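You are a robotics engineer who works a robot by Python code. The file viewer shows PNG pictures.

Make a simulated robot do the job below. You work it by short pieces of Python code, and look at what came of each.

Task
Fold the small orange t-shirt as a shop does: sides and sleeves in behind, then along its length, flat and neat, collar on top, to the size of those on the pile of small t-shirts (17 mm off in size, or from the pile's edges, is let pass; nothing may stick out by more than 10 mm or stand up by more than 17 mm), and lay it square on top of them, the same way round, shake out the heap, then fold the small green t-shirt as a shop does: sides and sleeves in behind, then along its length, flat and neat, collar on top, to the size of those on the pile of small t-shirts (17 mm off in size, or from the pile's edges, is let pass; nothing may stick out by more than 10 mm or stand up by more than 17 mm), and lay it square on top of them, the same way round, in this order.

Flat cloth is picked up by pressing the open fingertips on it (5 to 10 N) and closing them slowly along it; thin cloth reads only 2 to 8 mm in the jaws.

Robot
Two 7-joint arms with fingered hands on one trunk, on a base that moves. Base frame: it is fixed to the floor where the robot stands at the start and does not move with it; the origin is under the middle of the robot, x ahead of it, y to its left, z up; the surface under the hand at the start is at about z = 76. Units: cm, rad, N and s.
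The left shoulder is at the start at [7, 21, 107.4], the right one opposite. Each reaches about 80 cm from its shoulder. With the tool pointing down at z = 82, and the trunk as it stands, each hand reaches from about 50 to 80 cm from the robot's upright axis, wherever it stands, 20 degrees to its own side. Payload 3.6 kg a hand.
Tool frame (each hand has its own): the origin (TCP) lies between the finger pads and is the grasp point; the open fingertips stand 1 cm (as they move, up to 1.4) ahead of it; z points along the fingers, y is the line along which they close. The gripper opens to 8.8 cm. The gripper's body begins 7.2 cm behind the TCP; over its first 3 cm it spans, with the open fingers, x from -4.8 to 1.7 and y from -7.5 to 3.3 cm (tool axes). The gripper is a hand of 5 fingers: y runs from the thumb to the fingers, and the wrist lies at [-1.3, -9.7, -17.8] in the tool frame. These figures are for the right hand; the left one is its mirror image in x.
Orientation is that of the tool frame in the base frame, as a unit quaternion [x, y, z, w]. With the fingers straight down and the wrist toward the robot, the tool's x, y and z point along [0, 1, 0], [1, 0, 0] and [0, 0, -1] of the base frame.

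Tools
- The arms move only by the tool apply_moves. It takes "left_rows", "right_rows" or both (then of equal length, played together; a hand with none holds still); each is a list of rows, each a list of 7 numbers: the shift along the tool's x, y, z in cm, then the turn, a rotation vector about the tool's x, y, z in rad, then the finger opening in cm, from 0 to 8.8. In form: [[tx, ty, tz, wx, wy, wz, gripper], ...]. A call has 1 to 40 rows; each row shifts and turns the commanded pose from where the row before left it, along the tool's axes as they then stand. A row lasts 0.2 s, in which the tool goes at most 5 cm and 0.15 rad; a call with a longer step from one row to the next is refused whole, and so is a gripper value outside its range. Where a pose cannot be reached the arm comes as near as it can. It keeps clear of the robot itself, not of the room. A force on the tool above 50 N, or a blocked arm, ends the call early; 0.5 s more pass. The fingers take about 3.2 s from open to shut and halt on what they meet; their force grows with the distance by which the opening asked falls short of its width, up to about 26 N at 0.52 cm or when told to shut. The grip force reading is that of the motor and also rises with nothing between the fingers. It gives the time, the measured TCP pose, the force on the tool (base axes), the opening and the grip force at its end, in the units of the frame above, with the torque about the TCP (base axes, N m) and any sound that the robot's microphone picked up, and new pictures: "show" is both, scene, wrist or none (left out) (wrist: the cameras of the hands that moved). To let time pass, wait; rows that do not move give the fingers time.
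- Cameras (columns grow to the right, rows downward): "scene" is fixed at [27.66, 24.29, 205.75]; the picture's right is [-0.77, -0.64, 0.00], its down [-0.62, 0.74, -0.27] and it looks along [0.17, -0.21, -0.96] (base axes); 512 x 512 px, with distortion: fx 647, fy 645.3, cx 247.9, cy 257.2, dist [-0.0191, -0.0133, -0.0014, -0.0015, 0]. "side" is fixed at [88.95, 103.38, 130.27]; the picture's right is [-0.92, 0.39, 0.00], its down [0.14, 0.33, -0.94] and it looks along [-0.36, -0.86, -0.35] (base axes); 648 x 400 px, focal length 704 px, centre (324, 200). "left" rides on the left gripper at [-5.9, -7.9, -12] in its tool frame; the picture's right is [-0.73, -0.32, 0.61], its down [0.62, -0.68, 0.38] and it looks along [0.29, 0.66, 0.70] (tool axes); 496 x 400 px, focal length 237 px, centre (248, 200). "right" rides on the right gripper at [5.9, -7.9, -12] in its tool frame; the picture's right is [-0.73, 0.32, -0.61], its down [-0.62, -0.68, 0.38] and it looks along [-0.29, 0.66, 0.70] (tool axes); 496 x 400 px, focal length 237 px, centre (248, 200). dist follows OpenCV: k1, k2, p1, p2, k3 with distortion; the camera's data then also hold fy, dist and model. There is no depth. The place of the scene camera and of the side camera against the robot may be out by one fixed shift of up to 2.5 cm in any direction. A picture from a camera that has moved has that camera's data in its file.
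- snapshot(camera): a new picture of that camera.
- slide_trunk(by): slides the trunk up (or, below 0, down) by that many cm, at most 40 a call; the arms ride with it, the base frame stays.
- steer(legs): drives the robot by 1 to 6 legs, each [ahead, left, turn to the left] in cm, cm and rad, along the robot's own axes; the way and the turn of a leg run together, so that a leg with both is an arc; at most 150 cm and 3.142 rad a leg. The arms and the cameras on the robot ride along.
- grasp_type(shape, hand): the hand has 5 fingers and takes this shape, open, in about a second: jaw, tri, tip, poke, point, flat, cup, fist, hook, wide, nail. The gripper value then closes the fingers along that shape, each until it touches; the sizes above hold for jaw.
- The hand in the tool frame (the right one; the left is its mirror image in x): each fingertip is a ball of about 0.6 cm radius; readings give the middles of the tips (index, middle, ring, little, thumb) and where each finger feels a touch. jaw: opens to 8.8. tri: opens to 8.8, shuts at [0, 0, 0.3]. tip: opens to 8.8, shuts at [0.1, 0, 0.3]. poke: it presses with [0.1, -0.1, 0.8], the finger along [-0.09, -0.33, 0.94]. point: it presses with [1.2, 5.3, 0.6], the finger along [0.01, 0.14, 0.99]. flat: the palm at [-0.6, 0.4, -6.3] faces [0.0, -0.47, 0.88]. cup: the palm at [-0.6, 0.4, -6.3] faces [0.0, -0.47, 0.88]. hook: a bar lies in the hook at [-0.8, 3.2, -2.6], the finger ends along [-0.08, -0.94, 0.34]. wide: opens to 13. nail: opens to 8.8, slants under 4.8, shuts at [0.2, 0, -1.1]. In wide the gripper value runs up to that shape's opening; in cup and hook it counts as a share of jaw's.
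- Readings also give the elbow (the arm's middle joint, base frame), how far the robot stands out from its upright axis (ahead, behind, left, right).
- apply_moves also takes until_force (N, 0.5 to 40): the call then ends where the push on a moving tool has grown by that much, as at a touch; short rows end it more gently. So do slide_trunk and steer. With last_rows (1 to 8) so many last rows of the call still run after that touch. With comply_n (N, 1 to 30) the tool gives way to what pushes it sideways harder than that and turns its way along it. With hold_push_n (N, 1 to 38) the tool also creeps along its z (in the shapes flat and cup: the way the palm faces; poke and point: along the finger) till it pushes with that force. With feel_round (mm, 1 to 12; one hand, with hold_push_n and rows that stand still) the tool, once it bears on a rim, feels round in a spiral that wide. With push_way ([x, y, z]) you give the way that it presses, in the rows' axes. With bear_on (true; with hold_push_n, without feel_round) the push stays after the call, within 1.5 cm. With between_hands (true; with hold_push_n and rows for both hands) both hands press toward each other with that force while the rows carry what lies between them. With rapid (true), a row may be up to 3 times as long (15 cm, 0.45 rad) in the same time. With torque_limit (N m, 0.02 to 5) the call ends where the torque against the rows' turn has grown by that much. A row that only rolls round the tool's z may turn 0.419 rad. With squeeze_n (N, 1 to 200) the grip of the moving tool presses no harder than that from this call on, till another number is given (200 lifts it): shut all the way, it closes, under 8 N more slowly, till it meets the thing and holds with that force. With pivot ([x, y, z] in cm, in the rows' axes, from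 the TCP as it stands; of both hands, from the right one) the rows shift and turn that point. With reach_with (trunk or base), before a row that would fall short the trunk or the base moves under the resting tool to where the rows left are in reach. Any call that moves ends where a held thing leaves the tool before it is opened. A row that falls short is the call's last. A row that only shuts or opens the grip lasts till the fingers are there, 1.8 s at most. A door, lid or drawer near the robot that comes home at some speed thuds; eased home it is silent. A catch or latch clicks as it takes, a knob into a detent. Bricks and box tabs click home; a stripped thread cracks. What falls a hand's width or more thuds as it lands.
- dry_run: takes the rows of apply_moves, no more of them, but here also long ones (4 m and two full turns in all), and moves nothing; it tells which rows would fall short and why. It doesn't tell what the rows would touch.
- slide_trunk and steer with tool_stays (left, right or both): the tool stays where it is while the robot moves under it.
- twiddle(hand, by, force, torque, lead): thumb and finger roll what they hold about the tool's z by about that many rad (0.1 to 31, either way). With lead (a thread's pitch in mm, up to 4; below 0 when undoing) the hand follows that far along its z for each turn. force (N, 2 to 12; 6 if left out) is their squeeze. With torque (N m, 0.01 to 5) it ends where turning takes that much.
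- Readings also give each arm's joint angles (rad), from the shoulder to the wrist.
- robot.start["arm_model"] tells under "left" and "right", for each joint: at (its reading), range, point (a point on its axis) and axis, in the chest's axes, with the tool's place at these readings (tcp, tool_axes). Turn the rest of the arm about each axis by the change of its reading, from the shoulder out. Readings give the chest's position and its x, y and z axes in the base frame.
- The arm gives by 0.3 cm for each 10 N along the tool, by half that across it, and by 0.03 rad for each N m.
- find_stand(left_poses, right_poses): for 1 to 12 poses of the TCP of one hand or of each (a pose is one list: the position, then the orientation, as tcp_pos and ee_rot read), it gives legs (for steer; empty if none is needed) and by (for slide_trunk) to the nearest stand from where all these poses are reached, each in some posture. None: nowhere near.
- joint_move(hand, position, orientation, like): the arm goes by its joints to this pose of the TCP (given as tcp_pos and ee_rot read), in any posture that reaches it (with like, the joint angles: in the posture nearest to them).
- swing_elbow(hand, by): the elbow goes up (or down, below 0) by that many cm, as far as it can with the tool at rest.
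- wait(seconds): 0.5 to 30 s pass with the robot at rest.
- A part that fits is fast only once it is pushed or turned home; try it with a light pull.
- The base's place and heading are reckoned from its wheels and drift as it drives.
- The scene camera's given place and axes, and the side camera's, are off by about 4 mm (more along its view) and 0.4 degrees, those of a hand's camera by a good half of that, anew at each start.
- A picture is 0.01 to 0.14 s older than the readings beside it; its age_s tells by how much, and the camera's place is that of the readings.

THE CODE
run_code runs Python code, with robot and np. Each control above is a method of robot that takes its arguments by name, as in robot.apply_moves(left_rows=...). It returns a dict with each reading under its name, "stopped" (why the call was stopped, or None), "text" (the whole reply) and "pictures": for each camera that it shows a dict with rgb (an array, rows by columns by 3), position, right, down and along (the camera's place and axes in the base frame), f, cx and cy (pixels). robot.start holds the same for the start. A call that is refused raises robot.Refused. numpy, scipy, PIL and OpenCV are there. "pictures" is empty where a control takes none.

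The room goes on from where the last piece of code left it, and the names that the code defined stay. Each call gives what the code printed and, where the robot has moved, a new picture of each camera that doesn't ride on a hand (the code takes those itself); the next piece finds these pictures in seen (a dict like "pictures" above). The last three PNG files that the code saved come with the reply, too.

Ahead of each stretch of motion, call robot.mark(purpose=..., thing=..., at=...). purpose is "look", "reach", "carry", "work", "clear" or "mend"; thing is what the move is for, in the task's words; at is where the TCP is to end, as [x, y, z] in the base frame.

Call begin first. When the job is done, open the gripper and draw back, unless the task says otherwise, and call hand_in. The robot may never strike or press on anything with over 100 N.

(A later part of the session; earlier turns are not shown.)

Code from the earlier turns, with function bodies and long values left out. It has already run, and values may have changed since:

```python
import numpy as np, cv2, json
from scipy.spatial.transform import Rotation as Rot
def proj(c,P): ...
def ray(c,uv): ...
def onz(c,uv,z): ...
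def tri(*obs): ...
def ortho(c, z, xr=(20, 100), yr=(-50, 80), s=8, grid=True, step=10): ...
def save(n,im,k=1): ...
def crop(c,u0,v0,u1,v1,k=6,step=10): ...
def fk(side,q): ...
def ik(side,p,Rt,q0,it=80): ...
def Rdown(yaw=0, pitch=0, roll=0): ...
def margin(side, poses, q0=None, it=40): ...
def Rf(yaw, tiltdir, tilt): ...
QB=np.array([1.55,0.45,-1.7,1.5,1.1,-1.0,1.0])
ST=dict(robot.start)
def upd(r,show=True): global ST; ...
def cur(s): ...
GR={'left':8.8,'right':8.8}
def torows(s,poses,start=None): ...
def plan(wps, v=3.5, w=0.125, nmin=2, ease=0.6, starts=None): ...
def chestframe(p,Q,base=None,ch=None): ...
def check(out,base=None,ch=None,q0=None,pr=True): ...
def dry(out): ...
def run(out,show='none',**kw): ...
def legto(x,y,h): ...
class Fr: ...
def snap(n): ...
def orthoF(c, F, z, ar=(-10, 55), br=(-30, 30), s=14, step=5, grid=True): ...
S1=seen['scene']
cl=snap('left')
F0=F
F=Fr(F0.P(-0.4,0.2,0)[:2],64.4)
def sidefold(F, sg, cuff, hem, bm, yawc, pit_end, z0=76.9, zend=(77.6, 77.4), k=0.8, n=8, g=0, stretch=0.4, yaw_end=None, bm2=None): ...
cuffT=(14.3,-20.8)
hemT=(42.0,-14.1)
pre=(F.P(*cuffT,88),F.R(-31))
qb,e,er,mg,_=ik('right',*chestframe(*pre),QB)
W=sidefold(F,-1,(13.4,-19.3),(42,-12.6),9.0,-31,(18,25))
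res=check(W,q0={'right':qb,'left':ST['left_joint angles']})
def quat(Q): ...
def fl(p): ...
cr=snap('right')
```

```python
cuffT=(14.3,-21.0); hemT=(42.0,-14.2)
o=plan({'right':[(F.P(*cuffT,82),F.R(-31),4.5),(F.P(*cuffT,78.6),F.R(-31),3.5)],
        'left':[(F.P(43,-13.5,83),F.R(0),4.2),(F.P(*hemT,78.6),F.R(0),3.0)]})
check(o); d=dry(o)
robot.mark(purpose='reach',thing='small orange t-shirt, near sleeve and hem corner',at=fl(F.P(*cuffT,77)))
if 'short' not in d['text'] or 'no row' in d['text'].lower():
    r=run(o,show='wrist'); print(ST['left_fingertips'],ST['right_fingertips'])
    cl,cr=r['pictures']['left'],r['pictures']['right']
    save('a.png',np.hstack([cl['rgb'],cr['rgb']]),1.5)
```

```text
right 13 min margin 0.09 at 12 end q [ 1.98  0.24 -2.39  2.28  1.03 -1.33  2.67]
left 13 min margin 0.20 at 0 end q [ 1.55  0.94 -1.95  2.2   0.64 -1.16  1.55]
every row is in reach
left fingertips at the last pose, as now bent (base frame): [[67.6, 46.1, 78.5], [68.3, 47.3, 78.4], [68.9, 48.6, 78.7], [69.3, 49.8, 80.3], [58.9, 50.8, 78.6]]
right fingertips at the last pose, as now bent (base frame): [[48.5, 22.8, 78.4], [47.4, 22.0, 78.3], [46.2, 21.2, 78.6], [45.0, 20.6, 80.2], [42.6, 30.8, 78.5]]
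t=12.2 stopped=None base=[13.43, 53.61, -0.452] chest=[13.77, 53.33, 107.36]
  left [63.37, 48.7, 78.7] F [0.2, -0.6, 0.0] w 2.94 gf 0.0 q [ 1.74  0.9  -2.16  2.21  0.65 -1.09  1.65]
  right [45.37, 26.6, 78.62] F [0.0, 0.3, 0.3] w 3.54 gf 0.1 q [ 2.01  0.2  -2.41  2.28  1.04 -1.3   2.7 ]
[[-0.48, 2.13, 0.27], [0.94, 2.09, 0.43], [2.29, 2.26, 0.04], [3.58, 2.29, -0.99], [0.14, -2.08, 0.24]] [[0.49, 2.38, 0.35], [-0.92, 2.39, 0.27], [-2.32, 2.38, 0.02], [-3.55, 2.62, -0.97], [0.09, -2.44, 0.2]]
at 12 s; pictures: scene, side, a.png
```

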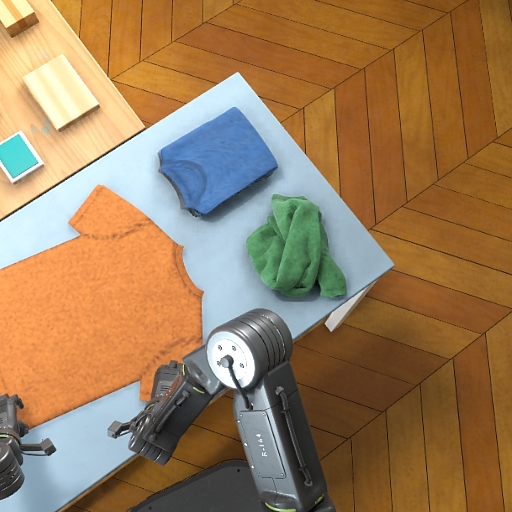

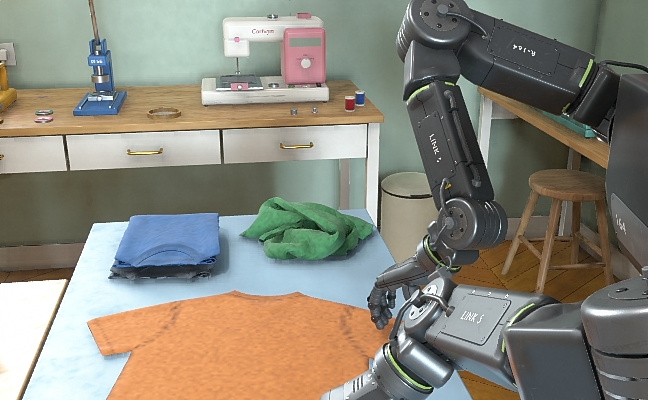

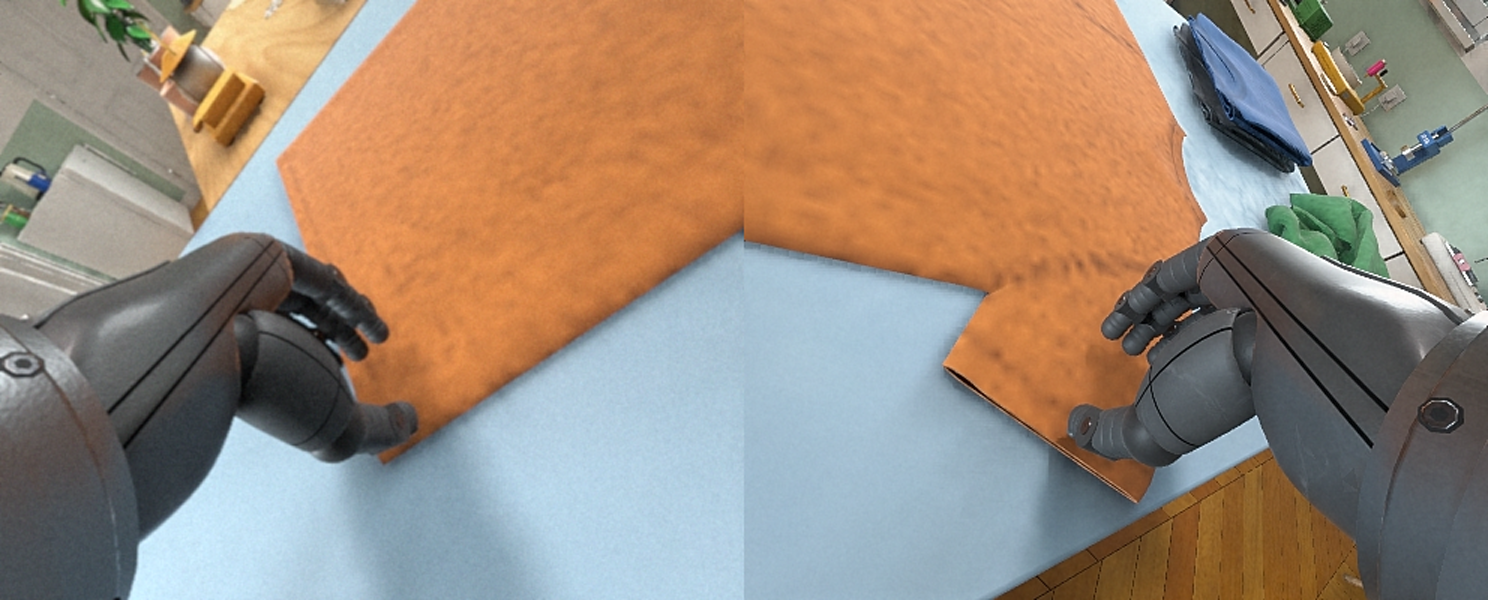

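```python
def press(sides,N=7,n=9,show='none'):
    return upd(robot.apply_moves(**{s+'_rows':[[0,0,0,0,0,0,GR[s]]]*n for s in sides},hold_push_n=N,show=show))
def pinch(shift,N=7,n=8,extra=3,show='wrist'):
    # shift: {side: share of half the opening by which the TCP goes along tool y while the fingers shut}
    rows={}
    for s,k in shift.items():
        w=GR[s]; rows[s+'_rows']=[[0,k*(w-.4)/2/n,0,0,0,0,float(w*(1-(i+1)/n))] for i in range(n)]+[[0,0,0,0,0,0,0]]*extra; GR[s]=0
    return upd(robot.apply_moves(**rows,hold_push_n=N,show=show))
def wr(r,name='a.png',k=1.5):
    global cl,cr
    p=r['pictures']; ims=[]
    if 'left' in p: cl=p['left']; ims.append(cl['rgb'])
    if 'right' in p: cr=p['right']; ims.append(cr['rgb'])
    save(name,np.hstack(ims),k)
r=press(['left','right'],7,10); print(r['text'])
if abs(ST['left_force'][2])>4 and abs(ST['right_force'][2])>4:
    r=pinch({'left':1,'right':1}); wr(r); print(r['text'])
```

```text
t=14.9 stopped=None base=[13.43, 53.61, -0.452] chest=[13.64, 53.37, 107.37]
  left [63.37, 48.64, 77.1] F [0.5, -0.6, 7.2] w 2.94 gf 0.1 q [ 1.68  0.89 -2.16  2.19  0.59 -1.08  1.68]
  right [45.35, 26.63, 77.16] F [0.2, -0.2, 7.6] w 3.38 gf 0.1 q [ 1.96  0.19 -2.43  2.25  1.   -1.3   2.71]
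clock: 14.9
left_tcp_pos: [63.37, 48.64, 77.1]
left_ee_rot: [0.846, 0.534, 0.0, 0.002]
left_force: [0.5, -0.6, 7.2]
left_mean force: [0.42, -0.21, 2.69]
left_moment: [0.06, -0.04, 0.07]
left_width: 2.94
left_finger_force: 0.1
left_shape: jaw
left_fingertips: [[-0.54, 2.01, 0.35], [1.04, 2.12, 0.36], [2.29, 2.26, 0.04], [3.58, 2.29, -0.99], [0.14, -2.08, 0.24]]
left_joint angles: [1.682, 0.888, -2.159, 2.189, 0.593, -1.084, 1.684]
left_elbow: [57.8, 79.99, 108.1]
right_tcp_pos: [45.35, 26.63, 77.16]
right_ee_rot: [0.958, 0.287, 0.0, 0.0]
right_force: [0.2, -0.2, 7.6]
right_mean force: [0.26, 0.09, 2.47]
right_moment: [0.06, 0.07, -0.02]
right_width: 3.38
right_finger_force: 0.1
right_shape: jaw
right_fingertips: [[0.49, 2.38, 0.35], [-0.92, 2.39, 0.27], [-2.32, 2.38, 0.02], [-3.55, 2.62, -0.97], [-0.05, -2.34, 0.27]]
right_joint angles: [1.962, 0.194, -2.429, 2.253, 1.005, -1.3, 2.714]
right_elbow: [34.9, 15.1, 116.9]
left joints allow a turn about the tool's z of: [0.873, -1.92]
right joints allow a turn about the tool's z of: [0.524, -1.571]
trunk travel left (down, up): [-60.9, 33.1]
robot x, y, heading: [13.43, 53.61, -0.452]
stands out: [52.0, 27.0, 51.0, 32.0]
chest position: [13.64, 53.37, 107.37]
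chest axes: [[0.8992, -0.4376, -0.0013], [0.4376, 0.8992, -0.0006], [0.0015, -0.0001, 1.0]]
t=17.8 stopped=None base=[13.43, 53.61, -0.452] chest=[13.63, 53.41, 107.36]
  left [64.56, 48.14, 77.12] F [-1.1, 0.1, 7.8] w 0.44 gf 26.1 q [ 1.68  0.87 -2.15  2.14  0.62 -1.06  1.66]
  right [46.18, 25.41, 77.09] F [0.0, 2.0, 7.5] w 0.73 gf 26.0 q [ 1.97  0.22 -2.45  2.23  0.99 -1.27  2.67]
clock: 17.8
left_tcp_pos: [64.56, 48.14, 77.12]
left_ee_rot: [0.846, 0.534, -0.001, 0.002]
left_force: [-1.1, 0.1, 7.8]
left_mean force: [-0.51, 0.95, 8.04]
left_moment: [-0.09, -0.09, 0.0]
left_width: 0.44
left_finger_force: 26.1
left_shape: jaw
left_fingertips: [[-0.73, 1.11, 0.39], [0.89, 0.3, 0.11], [2.33, 0.36, 0.01], [3.57, 0.5, -1.07], [-0.34, 0.02, -0.15]]
left_joint angles: [1.682, 0.874, -2.149, 2.14, 0.621, -1.056, 1.655]
left_elbow: [58.0, 79.5, 108.2]
right_tcp_pos: [46.18, 25.41, 77.09]
right_ee_rot: [0.958, 0.287, 0.0, 0.002]
right_force: [0.0, 2.0, 7.5]
right_mean force: [-0.11, 2.11, 8.03]
right_moment: [-0.07, -0.01, -0.01]
right_width: 0.73
right_finger_force: 26.0
right_shape: jaw
right_fingertips: [[0.24, 1.16, 0.28], [-0.92, 0.66, 0.03], [-2.3, 0.52, -0.01], [-3.66, 0.67, -1.04], [0.06, 0.36, -0.21]]
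right_joint angles: [1.965, 0.222, -2.447, 2.227, 0.99, -1.274, 2.674]
right_elbow: [34.4, 14.4, 117.0]
left joints allow a turn about the tool's z of: [0.698, -1.92]
right joints allow a turn about the tool's z of: [0.873, -1.571]
trunk travel left (down, up): [-60.9, 33.1]
robot x, y, heading: [13.43, 53.61, -0.452]
stands out: [52.0, 27.0, 50.0, 33.0]
chest position: [13.63, 53.41, 107.36]
chest axes: [[0.8992, -0.4376, -0.0011], [0.4376, 0.8992, -0.0009], [0.0014, 0.0003, 1.0]]
at 18 s; pictures: scene, side, a.png
```

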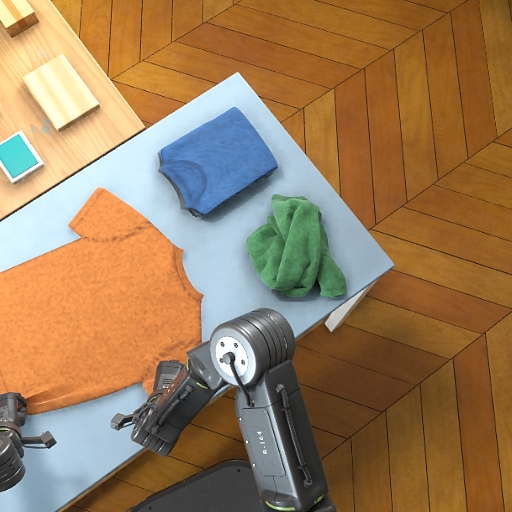

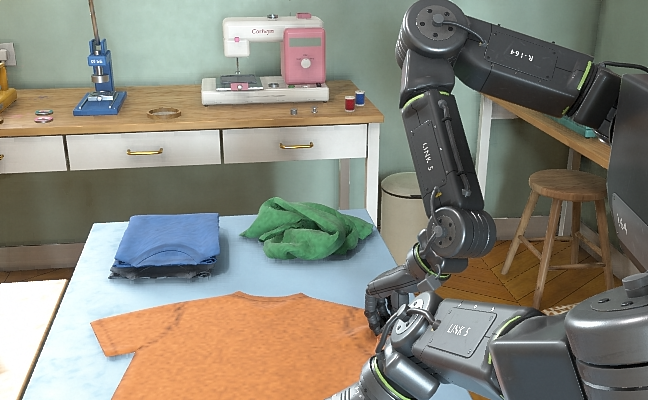

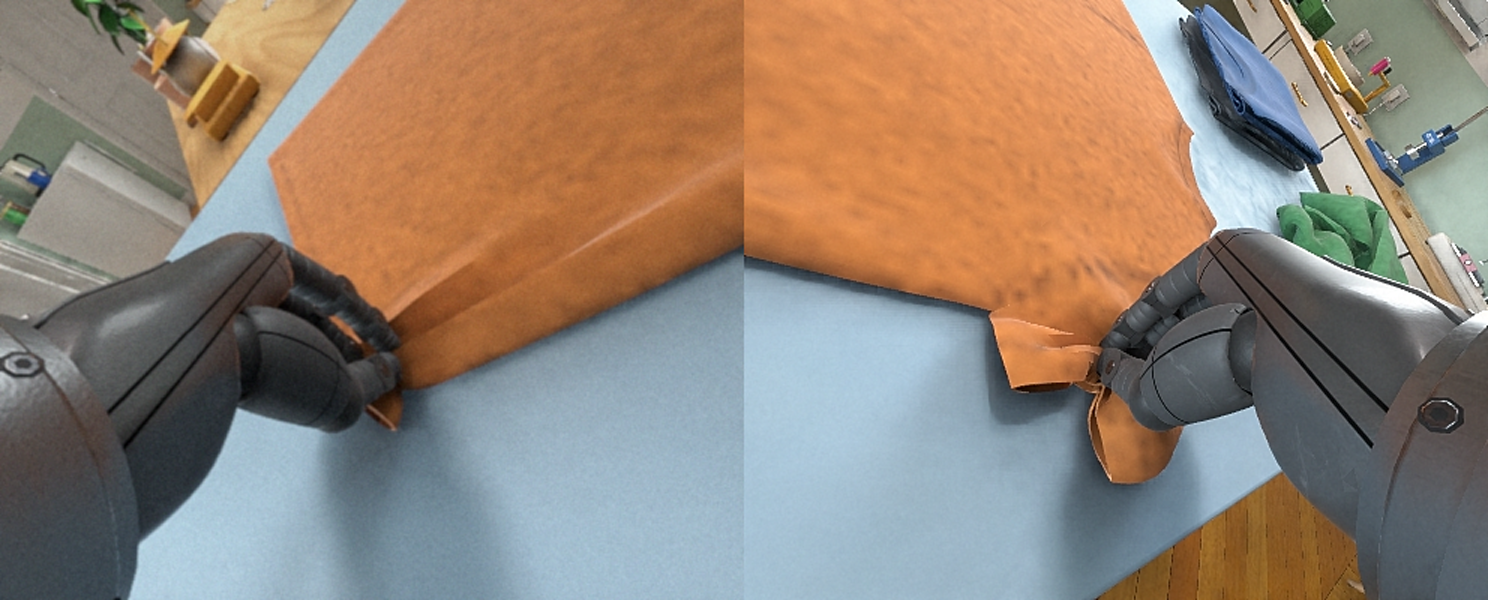

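```python
save('a.png',orthoF(seen['scene'],F0,75.8)); save('b.png',orthoF(cr,F,76.2)); save('c.png',orthoF(cl,F,76.2))
print(F.ab(ST['left_tcp_pos']),F.ab(ST['right_tcp_pos']))
```

```text
[ 41.94 -12.99] [ 13.5  -19.75]
at 18 s; pictures: a.png, b.png, c.png
```

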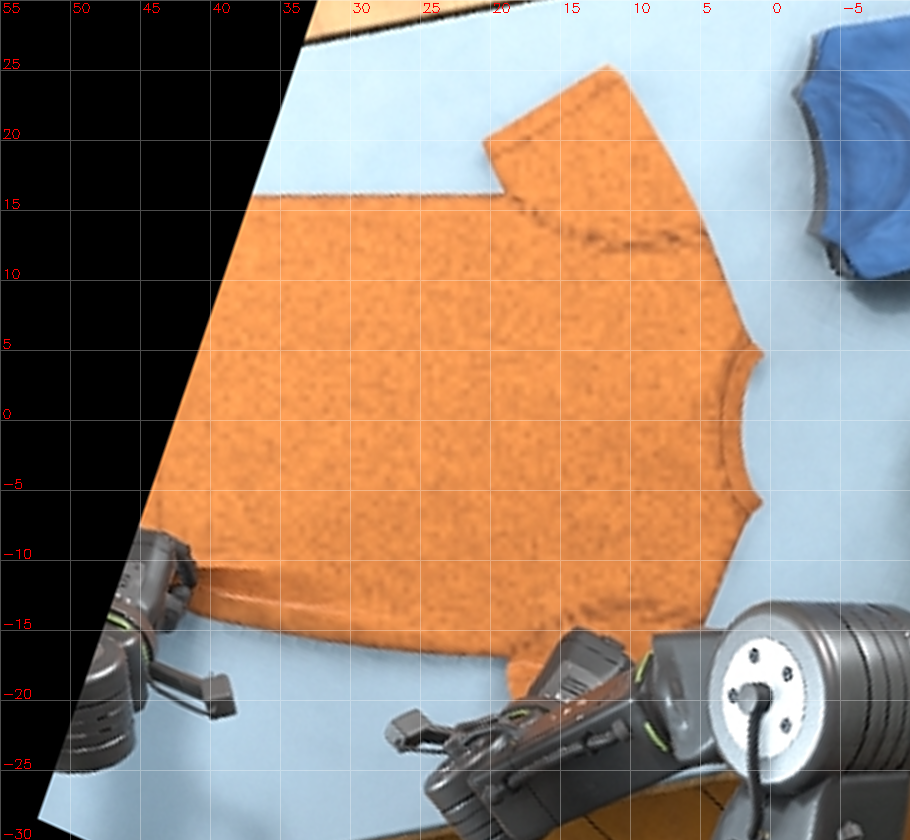

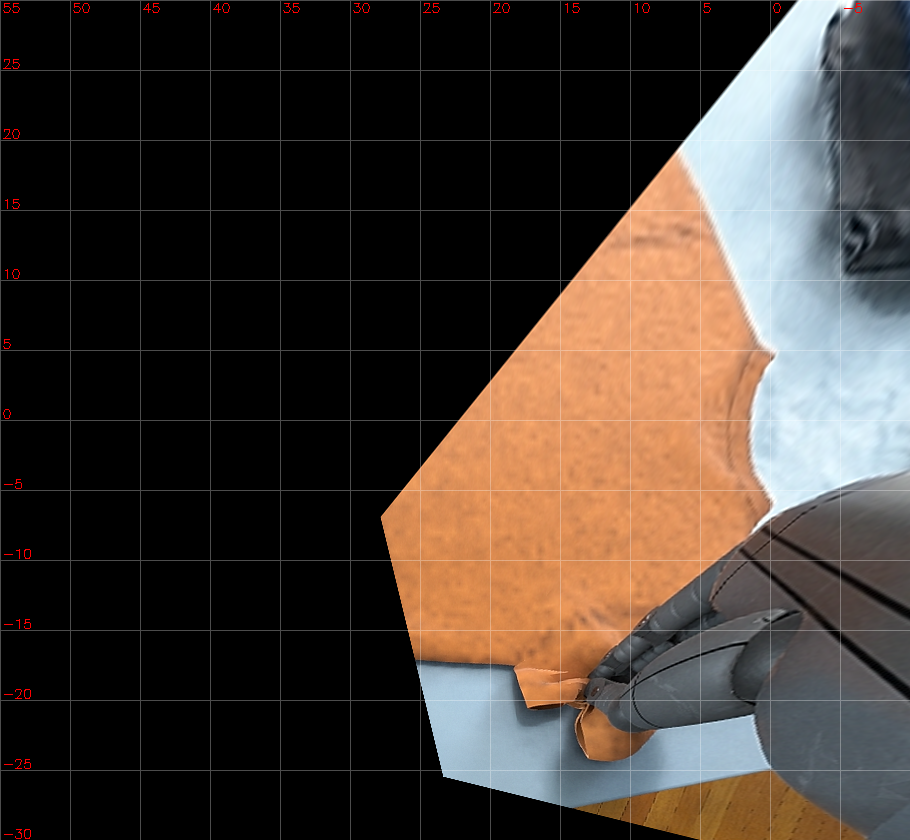

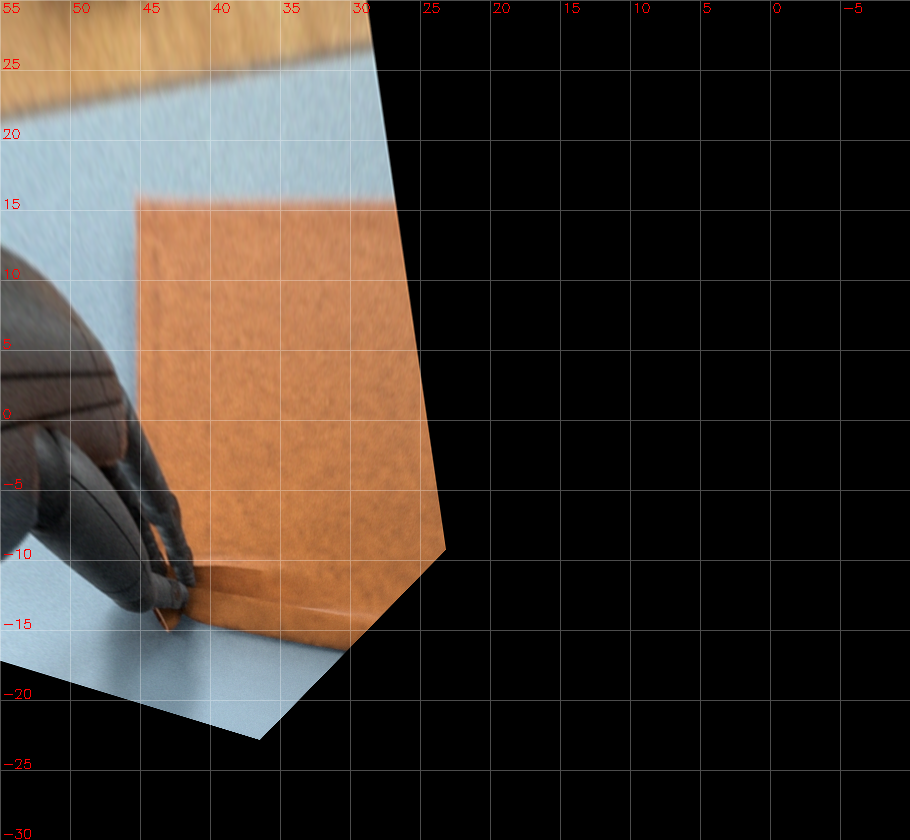

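```python
F=Fr(F.P(0.3,-0.65,0)[:2],64.4)
PC=np.array([0,.6,0])
def pinchpt(s): p,Q=cur(s); return p+Q@PC
def totcp(W): return {s:[(p-Q@PC,Q,g) for p,Q,g in W[s]] for s in W}
c_,h_=F.ab(pinchpt('right')),F.ab(pinchpt('left')); print(c_,h_)
W=sidefold(F,-1,c_,h_,9.0,-31,(18,25),z0=77.3,zend=(78.2,78.2),k=.8,bm2=8.5)
# a little more height for the short hem flap
W['left']=[(p+np.array([0,0,.6*np.sin(np.pi*(i+1)/8)]),Q,g) for i,(p,Q,g) in enumerate(W['left'])]
o=plan(totcp(W),v=2.0,w=.09); check(o); d=dry(o)
if 'every row is in reach' in d['text']:
    robot.mark(purpose='work',thing='small orange t-shirt, fold the near side in',at=fl(o['right'][-1][0]))
    r=run(o,show='wrist'); wr(r); save('b.png',orthoF(snap('scene'),F,76.0))
```

```text
[ 12.89 -18.58] [ 41.64 -11.74]
right 16 min margin 0.09 at 0 end q [ 1.44  0.51 -1.68  1.17  1.64 -0.98  0.14]
left 16 min margin 0.28 at 2 end q [ 1.62  0.66 -1.93  1.52  1.46 -1.11  0.92]
every row is in reach
left fingertips at the last pose, as now bent (base frame): [[71.1, 44.7, 77.3], [71.2, 46.4, 77.9], [71.9, 47.6, 78.0], [73.0, 48.5, 78.8], [70.5, 45.4, 78.2]]
right fingertips at the last pose, as now bent (base frame): [[64.3, 16.9, 77.5], [64.0, 15.8, 77.7], [63.9, 14.3, 77.6], [64.5, 13.0, 78.3], [63.6, 16.7, 78.2]]
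t=21.6 stopped=None base=[13.43, 53.61, -0.451] chest=[13.83, 53.24, 107.38]
  left [70.64, 45.58, 78.13] F [-1.3, -0.7, 0.1] w 0.0 gf 26.4 q [ 1.71  0.64 -2.06  1.53  1.52 -1.03  0.93]
  right [63.26, 16.46, 78.1] F [0.3, 0.7, 1.1] w 0.0 gf 26.3 q [ 1.58  0.48 -1.93  1.18  1.84 -0.84  0.11]
at 22 s; pictures: scene, side, a.png, b.png
```

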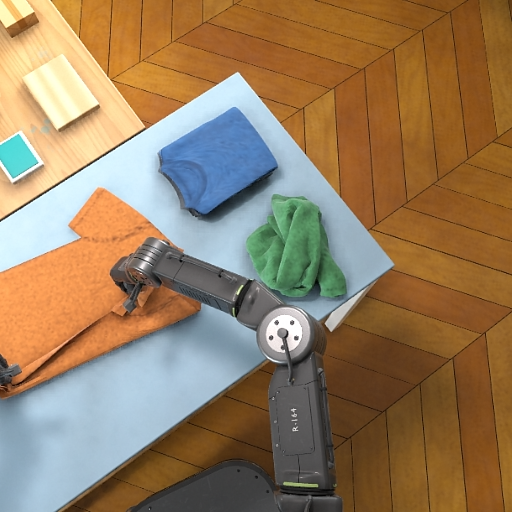

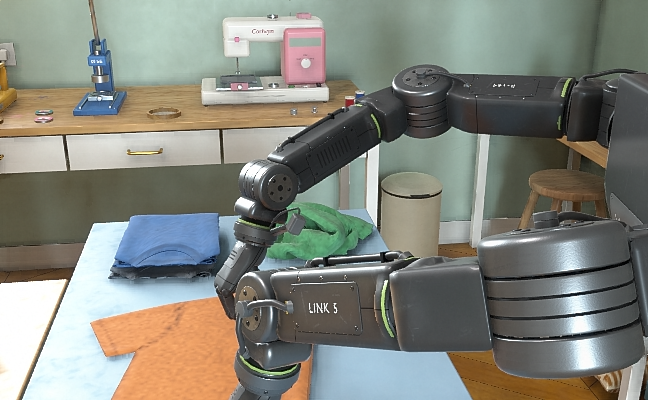

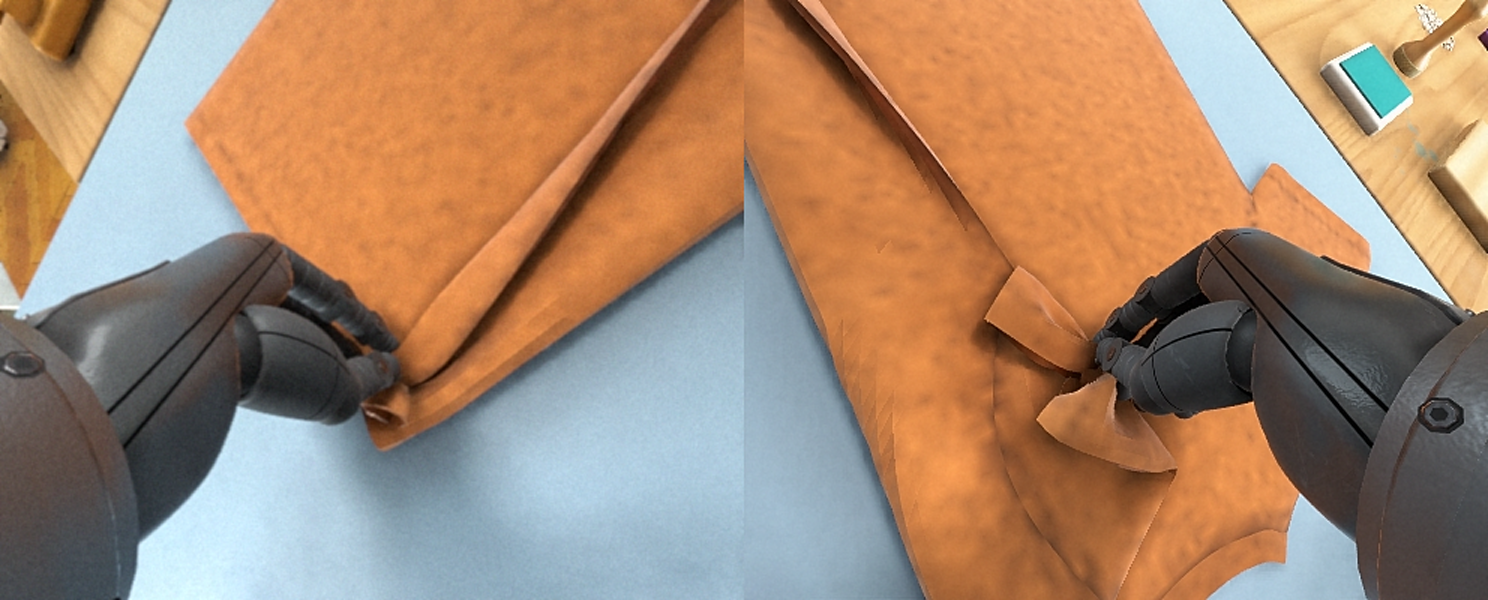

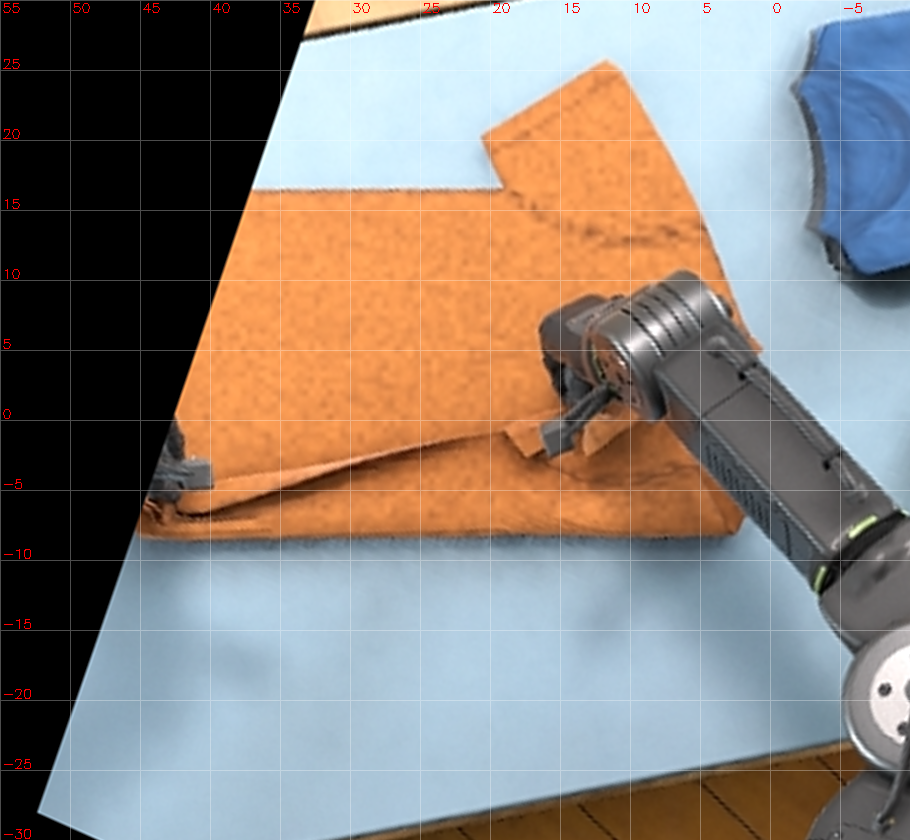

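```python
def v3(v2,z=0): return np.r_[v2,z]
W={}
for s,dirn in (('right',0.513*F.a+0.858*F.b),('left',F.b)):
    p,Q=cur(s)
    W[s]=[(p+v3(dirn*1.0,.1),Q,2.2),(p+v3(dirn*3.5,1.5),Q,3.5),(p+v3(dirn*4.5,6),Q,3.5)]
o=plan(W,v=1.5); check(o)
robot.mark(purpose='clear',thing='small orange t-shirt, near side',at=fl(o['right'][-1][0]))
r=run(o,show='wrist'); wr(r); save('b.png',orthoF(snap('scene'),F,76.0))
```

```text
right 12 min margin 0.35 at 11 end q [ 1.56  0.34 -1.71  0.91  1.81 -1.07  0.01]
left 12 min margin 0.26 at 11 end q [ 1.75  0.54 -1.99  1.3   1.67 -1.15  0.74]
t=25.0 stopped=None base=[13.43, 53.61, -0.451] chest=[13.85, 53.23, 107.32]
  left [74.68, 43.61, 84.14] F [-0.7, -0.2, -0.2] w 3.38 gf 0.0 q [ 1.77  0.56 -2.    1.32  1.67 -1.15  0.75]
  right [67.75, 16.9, 84.04] F [-0.2, 0.2, 0.4] w 3.51 gf 0.0 q [ 1.63  0.33 -1.87  0.93  1.95 -1.    0.01]
at 25 s; pictures: scene, side, a.png, b.png
```

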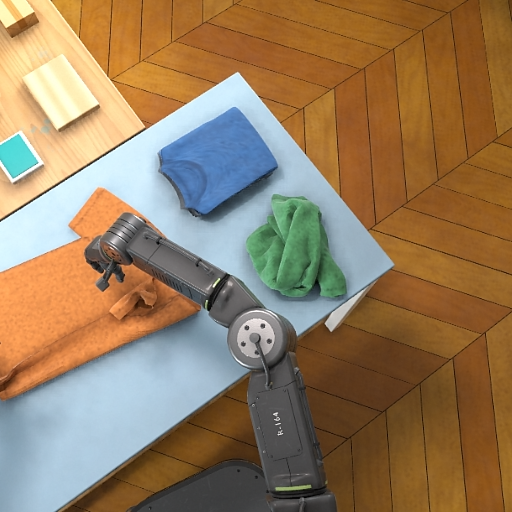

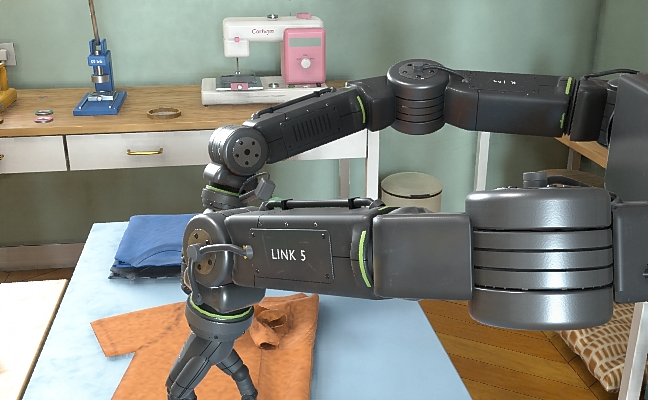

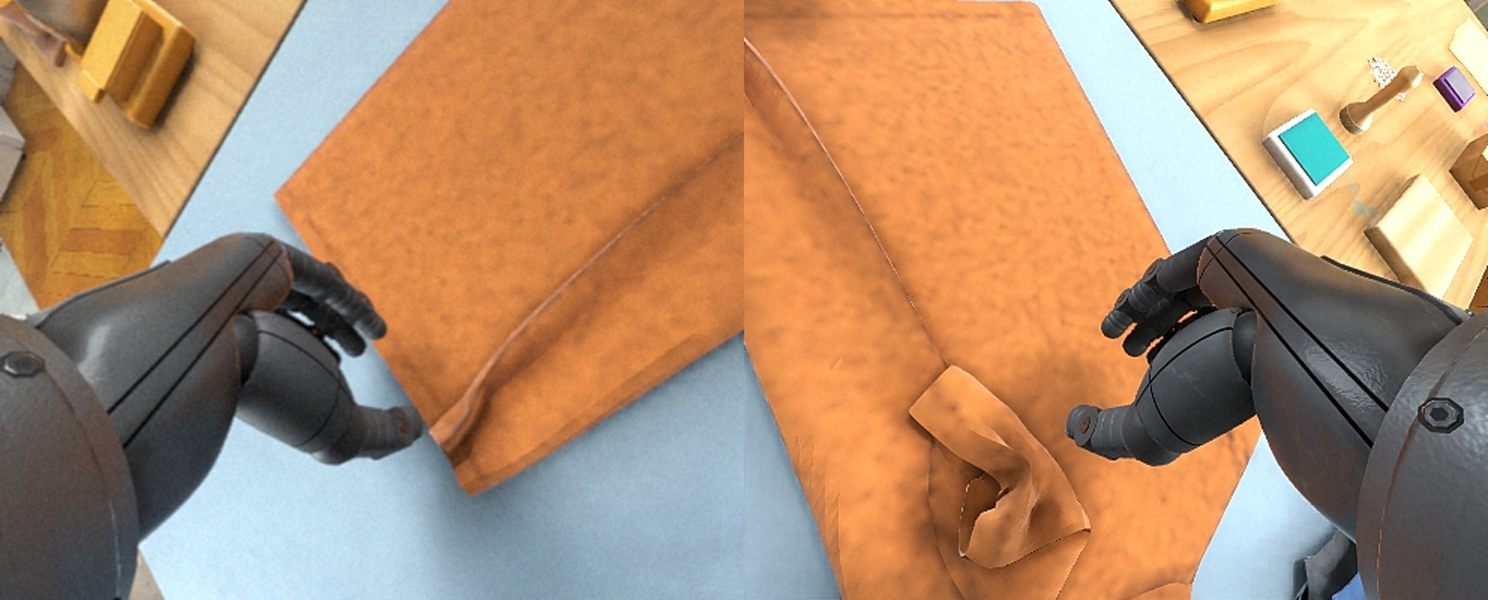

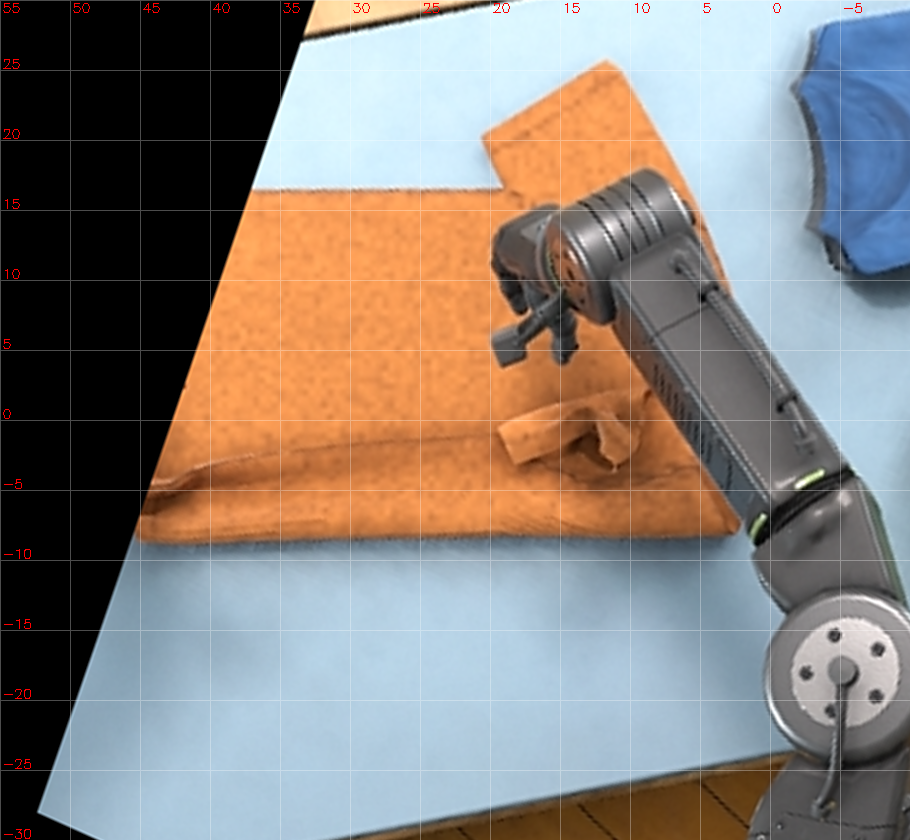

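```python
save('a.png',crop(cr,90,220,260,400,5)); save('b.png',crop(seen['side'],220,285,330,375,8)); save('c.png',crop(cl,260,200,400,340,6))
```

```text
at 25 s; pictures: a.png, b.png, c.png
```

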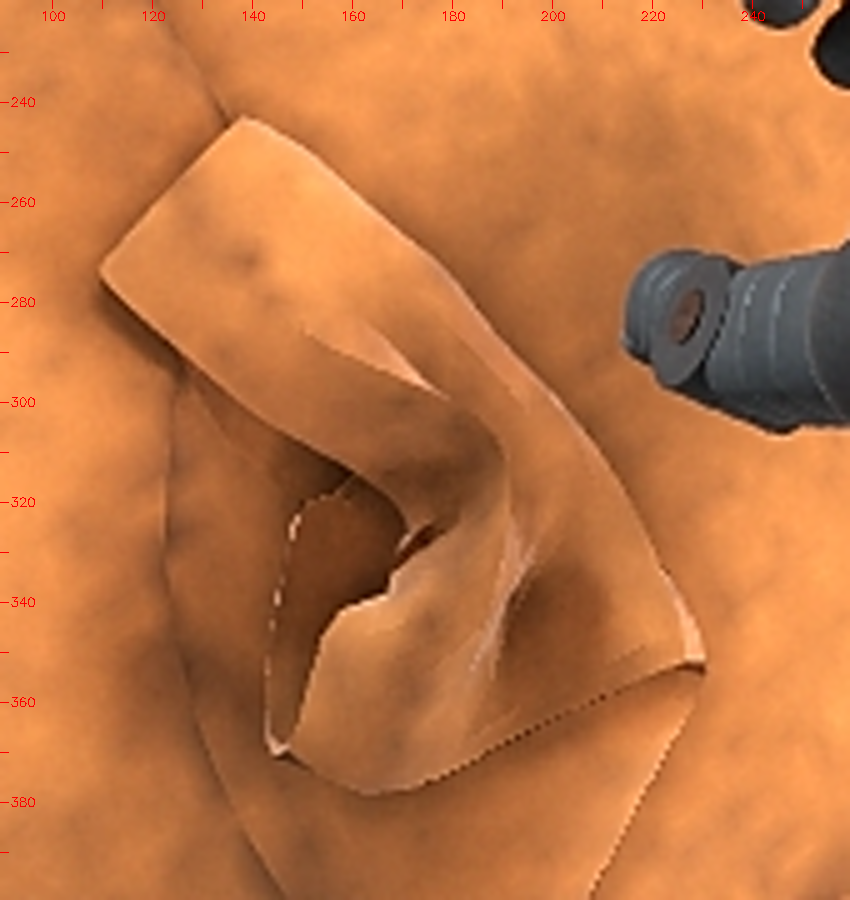

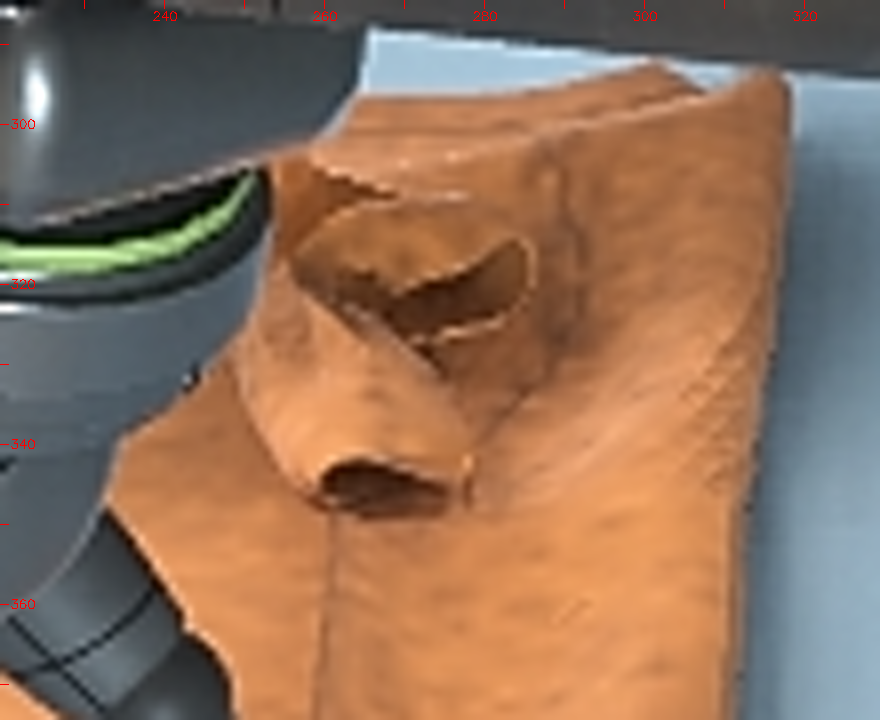

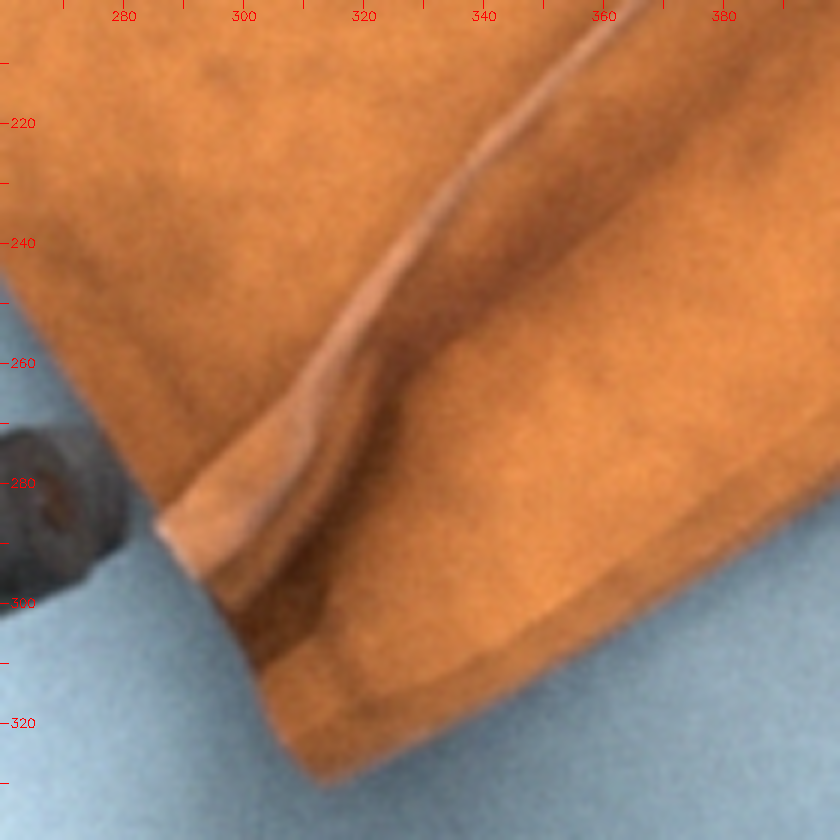

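```python
def abz(p): return np.r_[F.ab(p),p[2]]
Dn=seen['side']; Sn=seen['scene']
for nm,(u,v) in {'cufflow':((109,274),(278,341.5)),'cufftop':((144,370),(284,314)),'pit':((136,245),(260,347)),'foldtop':((230,352),(258,304))}.items():
    p,e=tri((cr,u),(Dn,v)); print(nm,abz(p),np.array(e))
save('a.png',crop(Sn,90,260,210,350,8))
```

```text
cufflow [17.39 -3.85 76.94] [0.1 0.1]
cufftop [10.03 -4.08 77.13] [0.24 0.24]
pit [18.61 -1.41 76.74] [0.03 0.03]
foldtop [ 7.16  1.03 77.08] [0.58 0.58]
at 25 s; pictures: a.png
```

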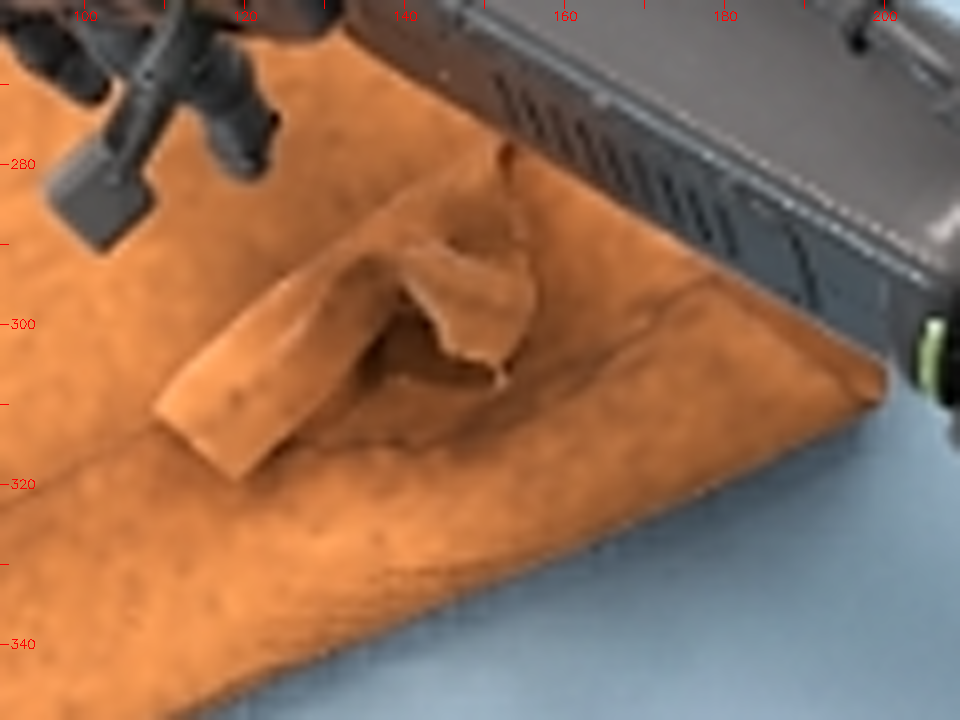

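```python
def thumbpose(a,b,zc,Q,w,F_=None):
    # TCP such that the thumb ball's middle is at (a,b,zc)
    F_=F_ or F
    return F_.P(a,b,zc)-Q@np.array([0,-(w/2+.6),.25])
for yaw in (0,15,30):
  for pit in (10,15,20,25):
    Q=F.R(yaw,pit); p=thumbpose(10.2,-5,77.2,Q,2.2)
    print(yaw,pit,margin('right',[chestframe(p,Q)],ST['right_joint angles'],60)[0],end=' | ')
  print()
for pit in (5,10,15):
    Q=F.R(0,pit); p=thumbpose(43,-7.3,77.5,Q,3.4); print(pit,margin('left',[chestframe(p,Q)],ST['left_joint angles'],60)[0])
save('a.png',orthoF(cl,F,77,(28,50),(-12,5),35,2)); save('b.png',orthoF(cr,F,77.1,(2,24),(-10,7),35,2))
```

```text
0 10 [0.34] | 0 15 [0.32] | 0 20 [0.29] | 0 25 [0.26] | 
15 10 [0.57] | 15 15 [0.59] | 15 20 [0.6] | 15 25 [0.58] | 
30 10 [0.73] | 30 15 [0.69] | 30 20 [0.67] | 30 25 [0.65] | 
5 [0.38]
10 [0.37]
15 [0.35]
at 25 s; pictures: a.png, b.png
```

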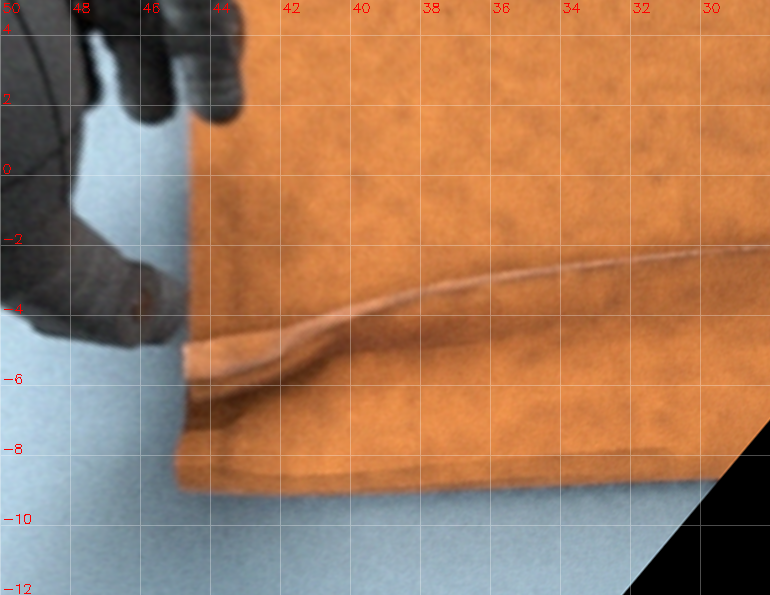

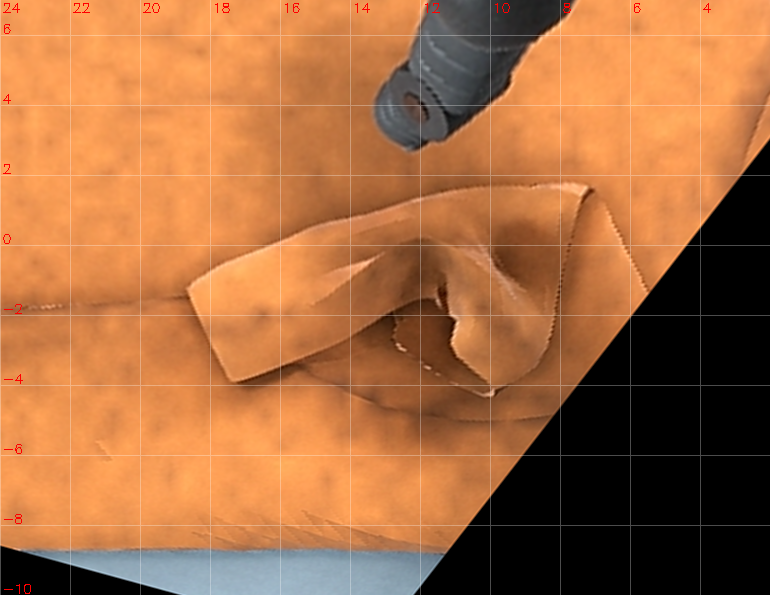

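```python
Qr=F.R(5,20); Ql=F.R(0,10)
pr=thumbpose(9.9,-5.3,77.3,Qr,2.2); pl=thumbpose(43.2,-7.5,77.5,Ql,3.4)
o=plan({'right':[(pr+v3(-F.b*.3,3.5),Qr,2.2),(pr,Qr,2.2)],'left':[(pl+v3(-F.b*.3,3.5),Ql,3.4),(pl,Ql,3.4)]},v=2.5); check(o)
robot.mark(purpose='mend',thing='small orange t-shirt, turned-back cuff and hem edge',at=fl(pr))
r=run(o,show='wrist'); wr(r); save('b.png',np.hstack([crop(cl,190,170,350,330,4),crop(cr,150,170,310,330,4)]))
```

```text
right 10 min margin 0.35 at 7 end q [ 1.21  0.83 -1.66  1.95  0.18 -1.03  1.5 ]
left 10 min margin 0.29 at 0 end q [ 1.36  0.91 -1.76  1.96  0.46 -1.05  1.46]
t=27.5 stopped=None base=[13.43, 53.61, -0.452] chest=[13.75, 53.26, 107.01]
  left [71.58, 46.55, 78.23] F [0.7, 0.2, 0.8] w 3.33 gf 0.1 q [ 1.67  0.86 -2.13  1.98  0.48 -0.96  1.67]
  right [58.56, 15.93, 78.22] F [-0.3, -0.2, 0.5] w 2.29 gf 0.2 q [ 1.56  0.76 -2.07  1.96  0.2  -1.    1.78]
at 28 s; pictures: scene, side, a.png, b.png
```

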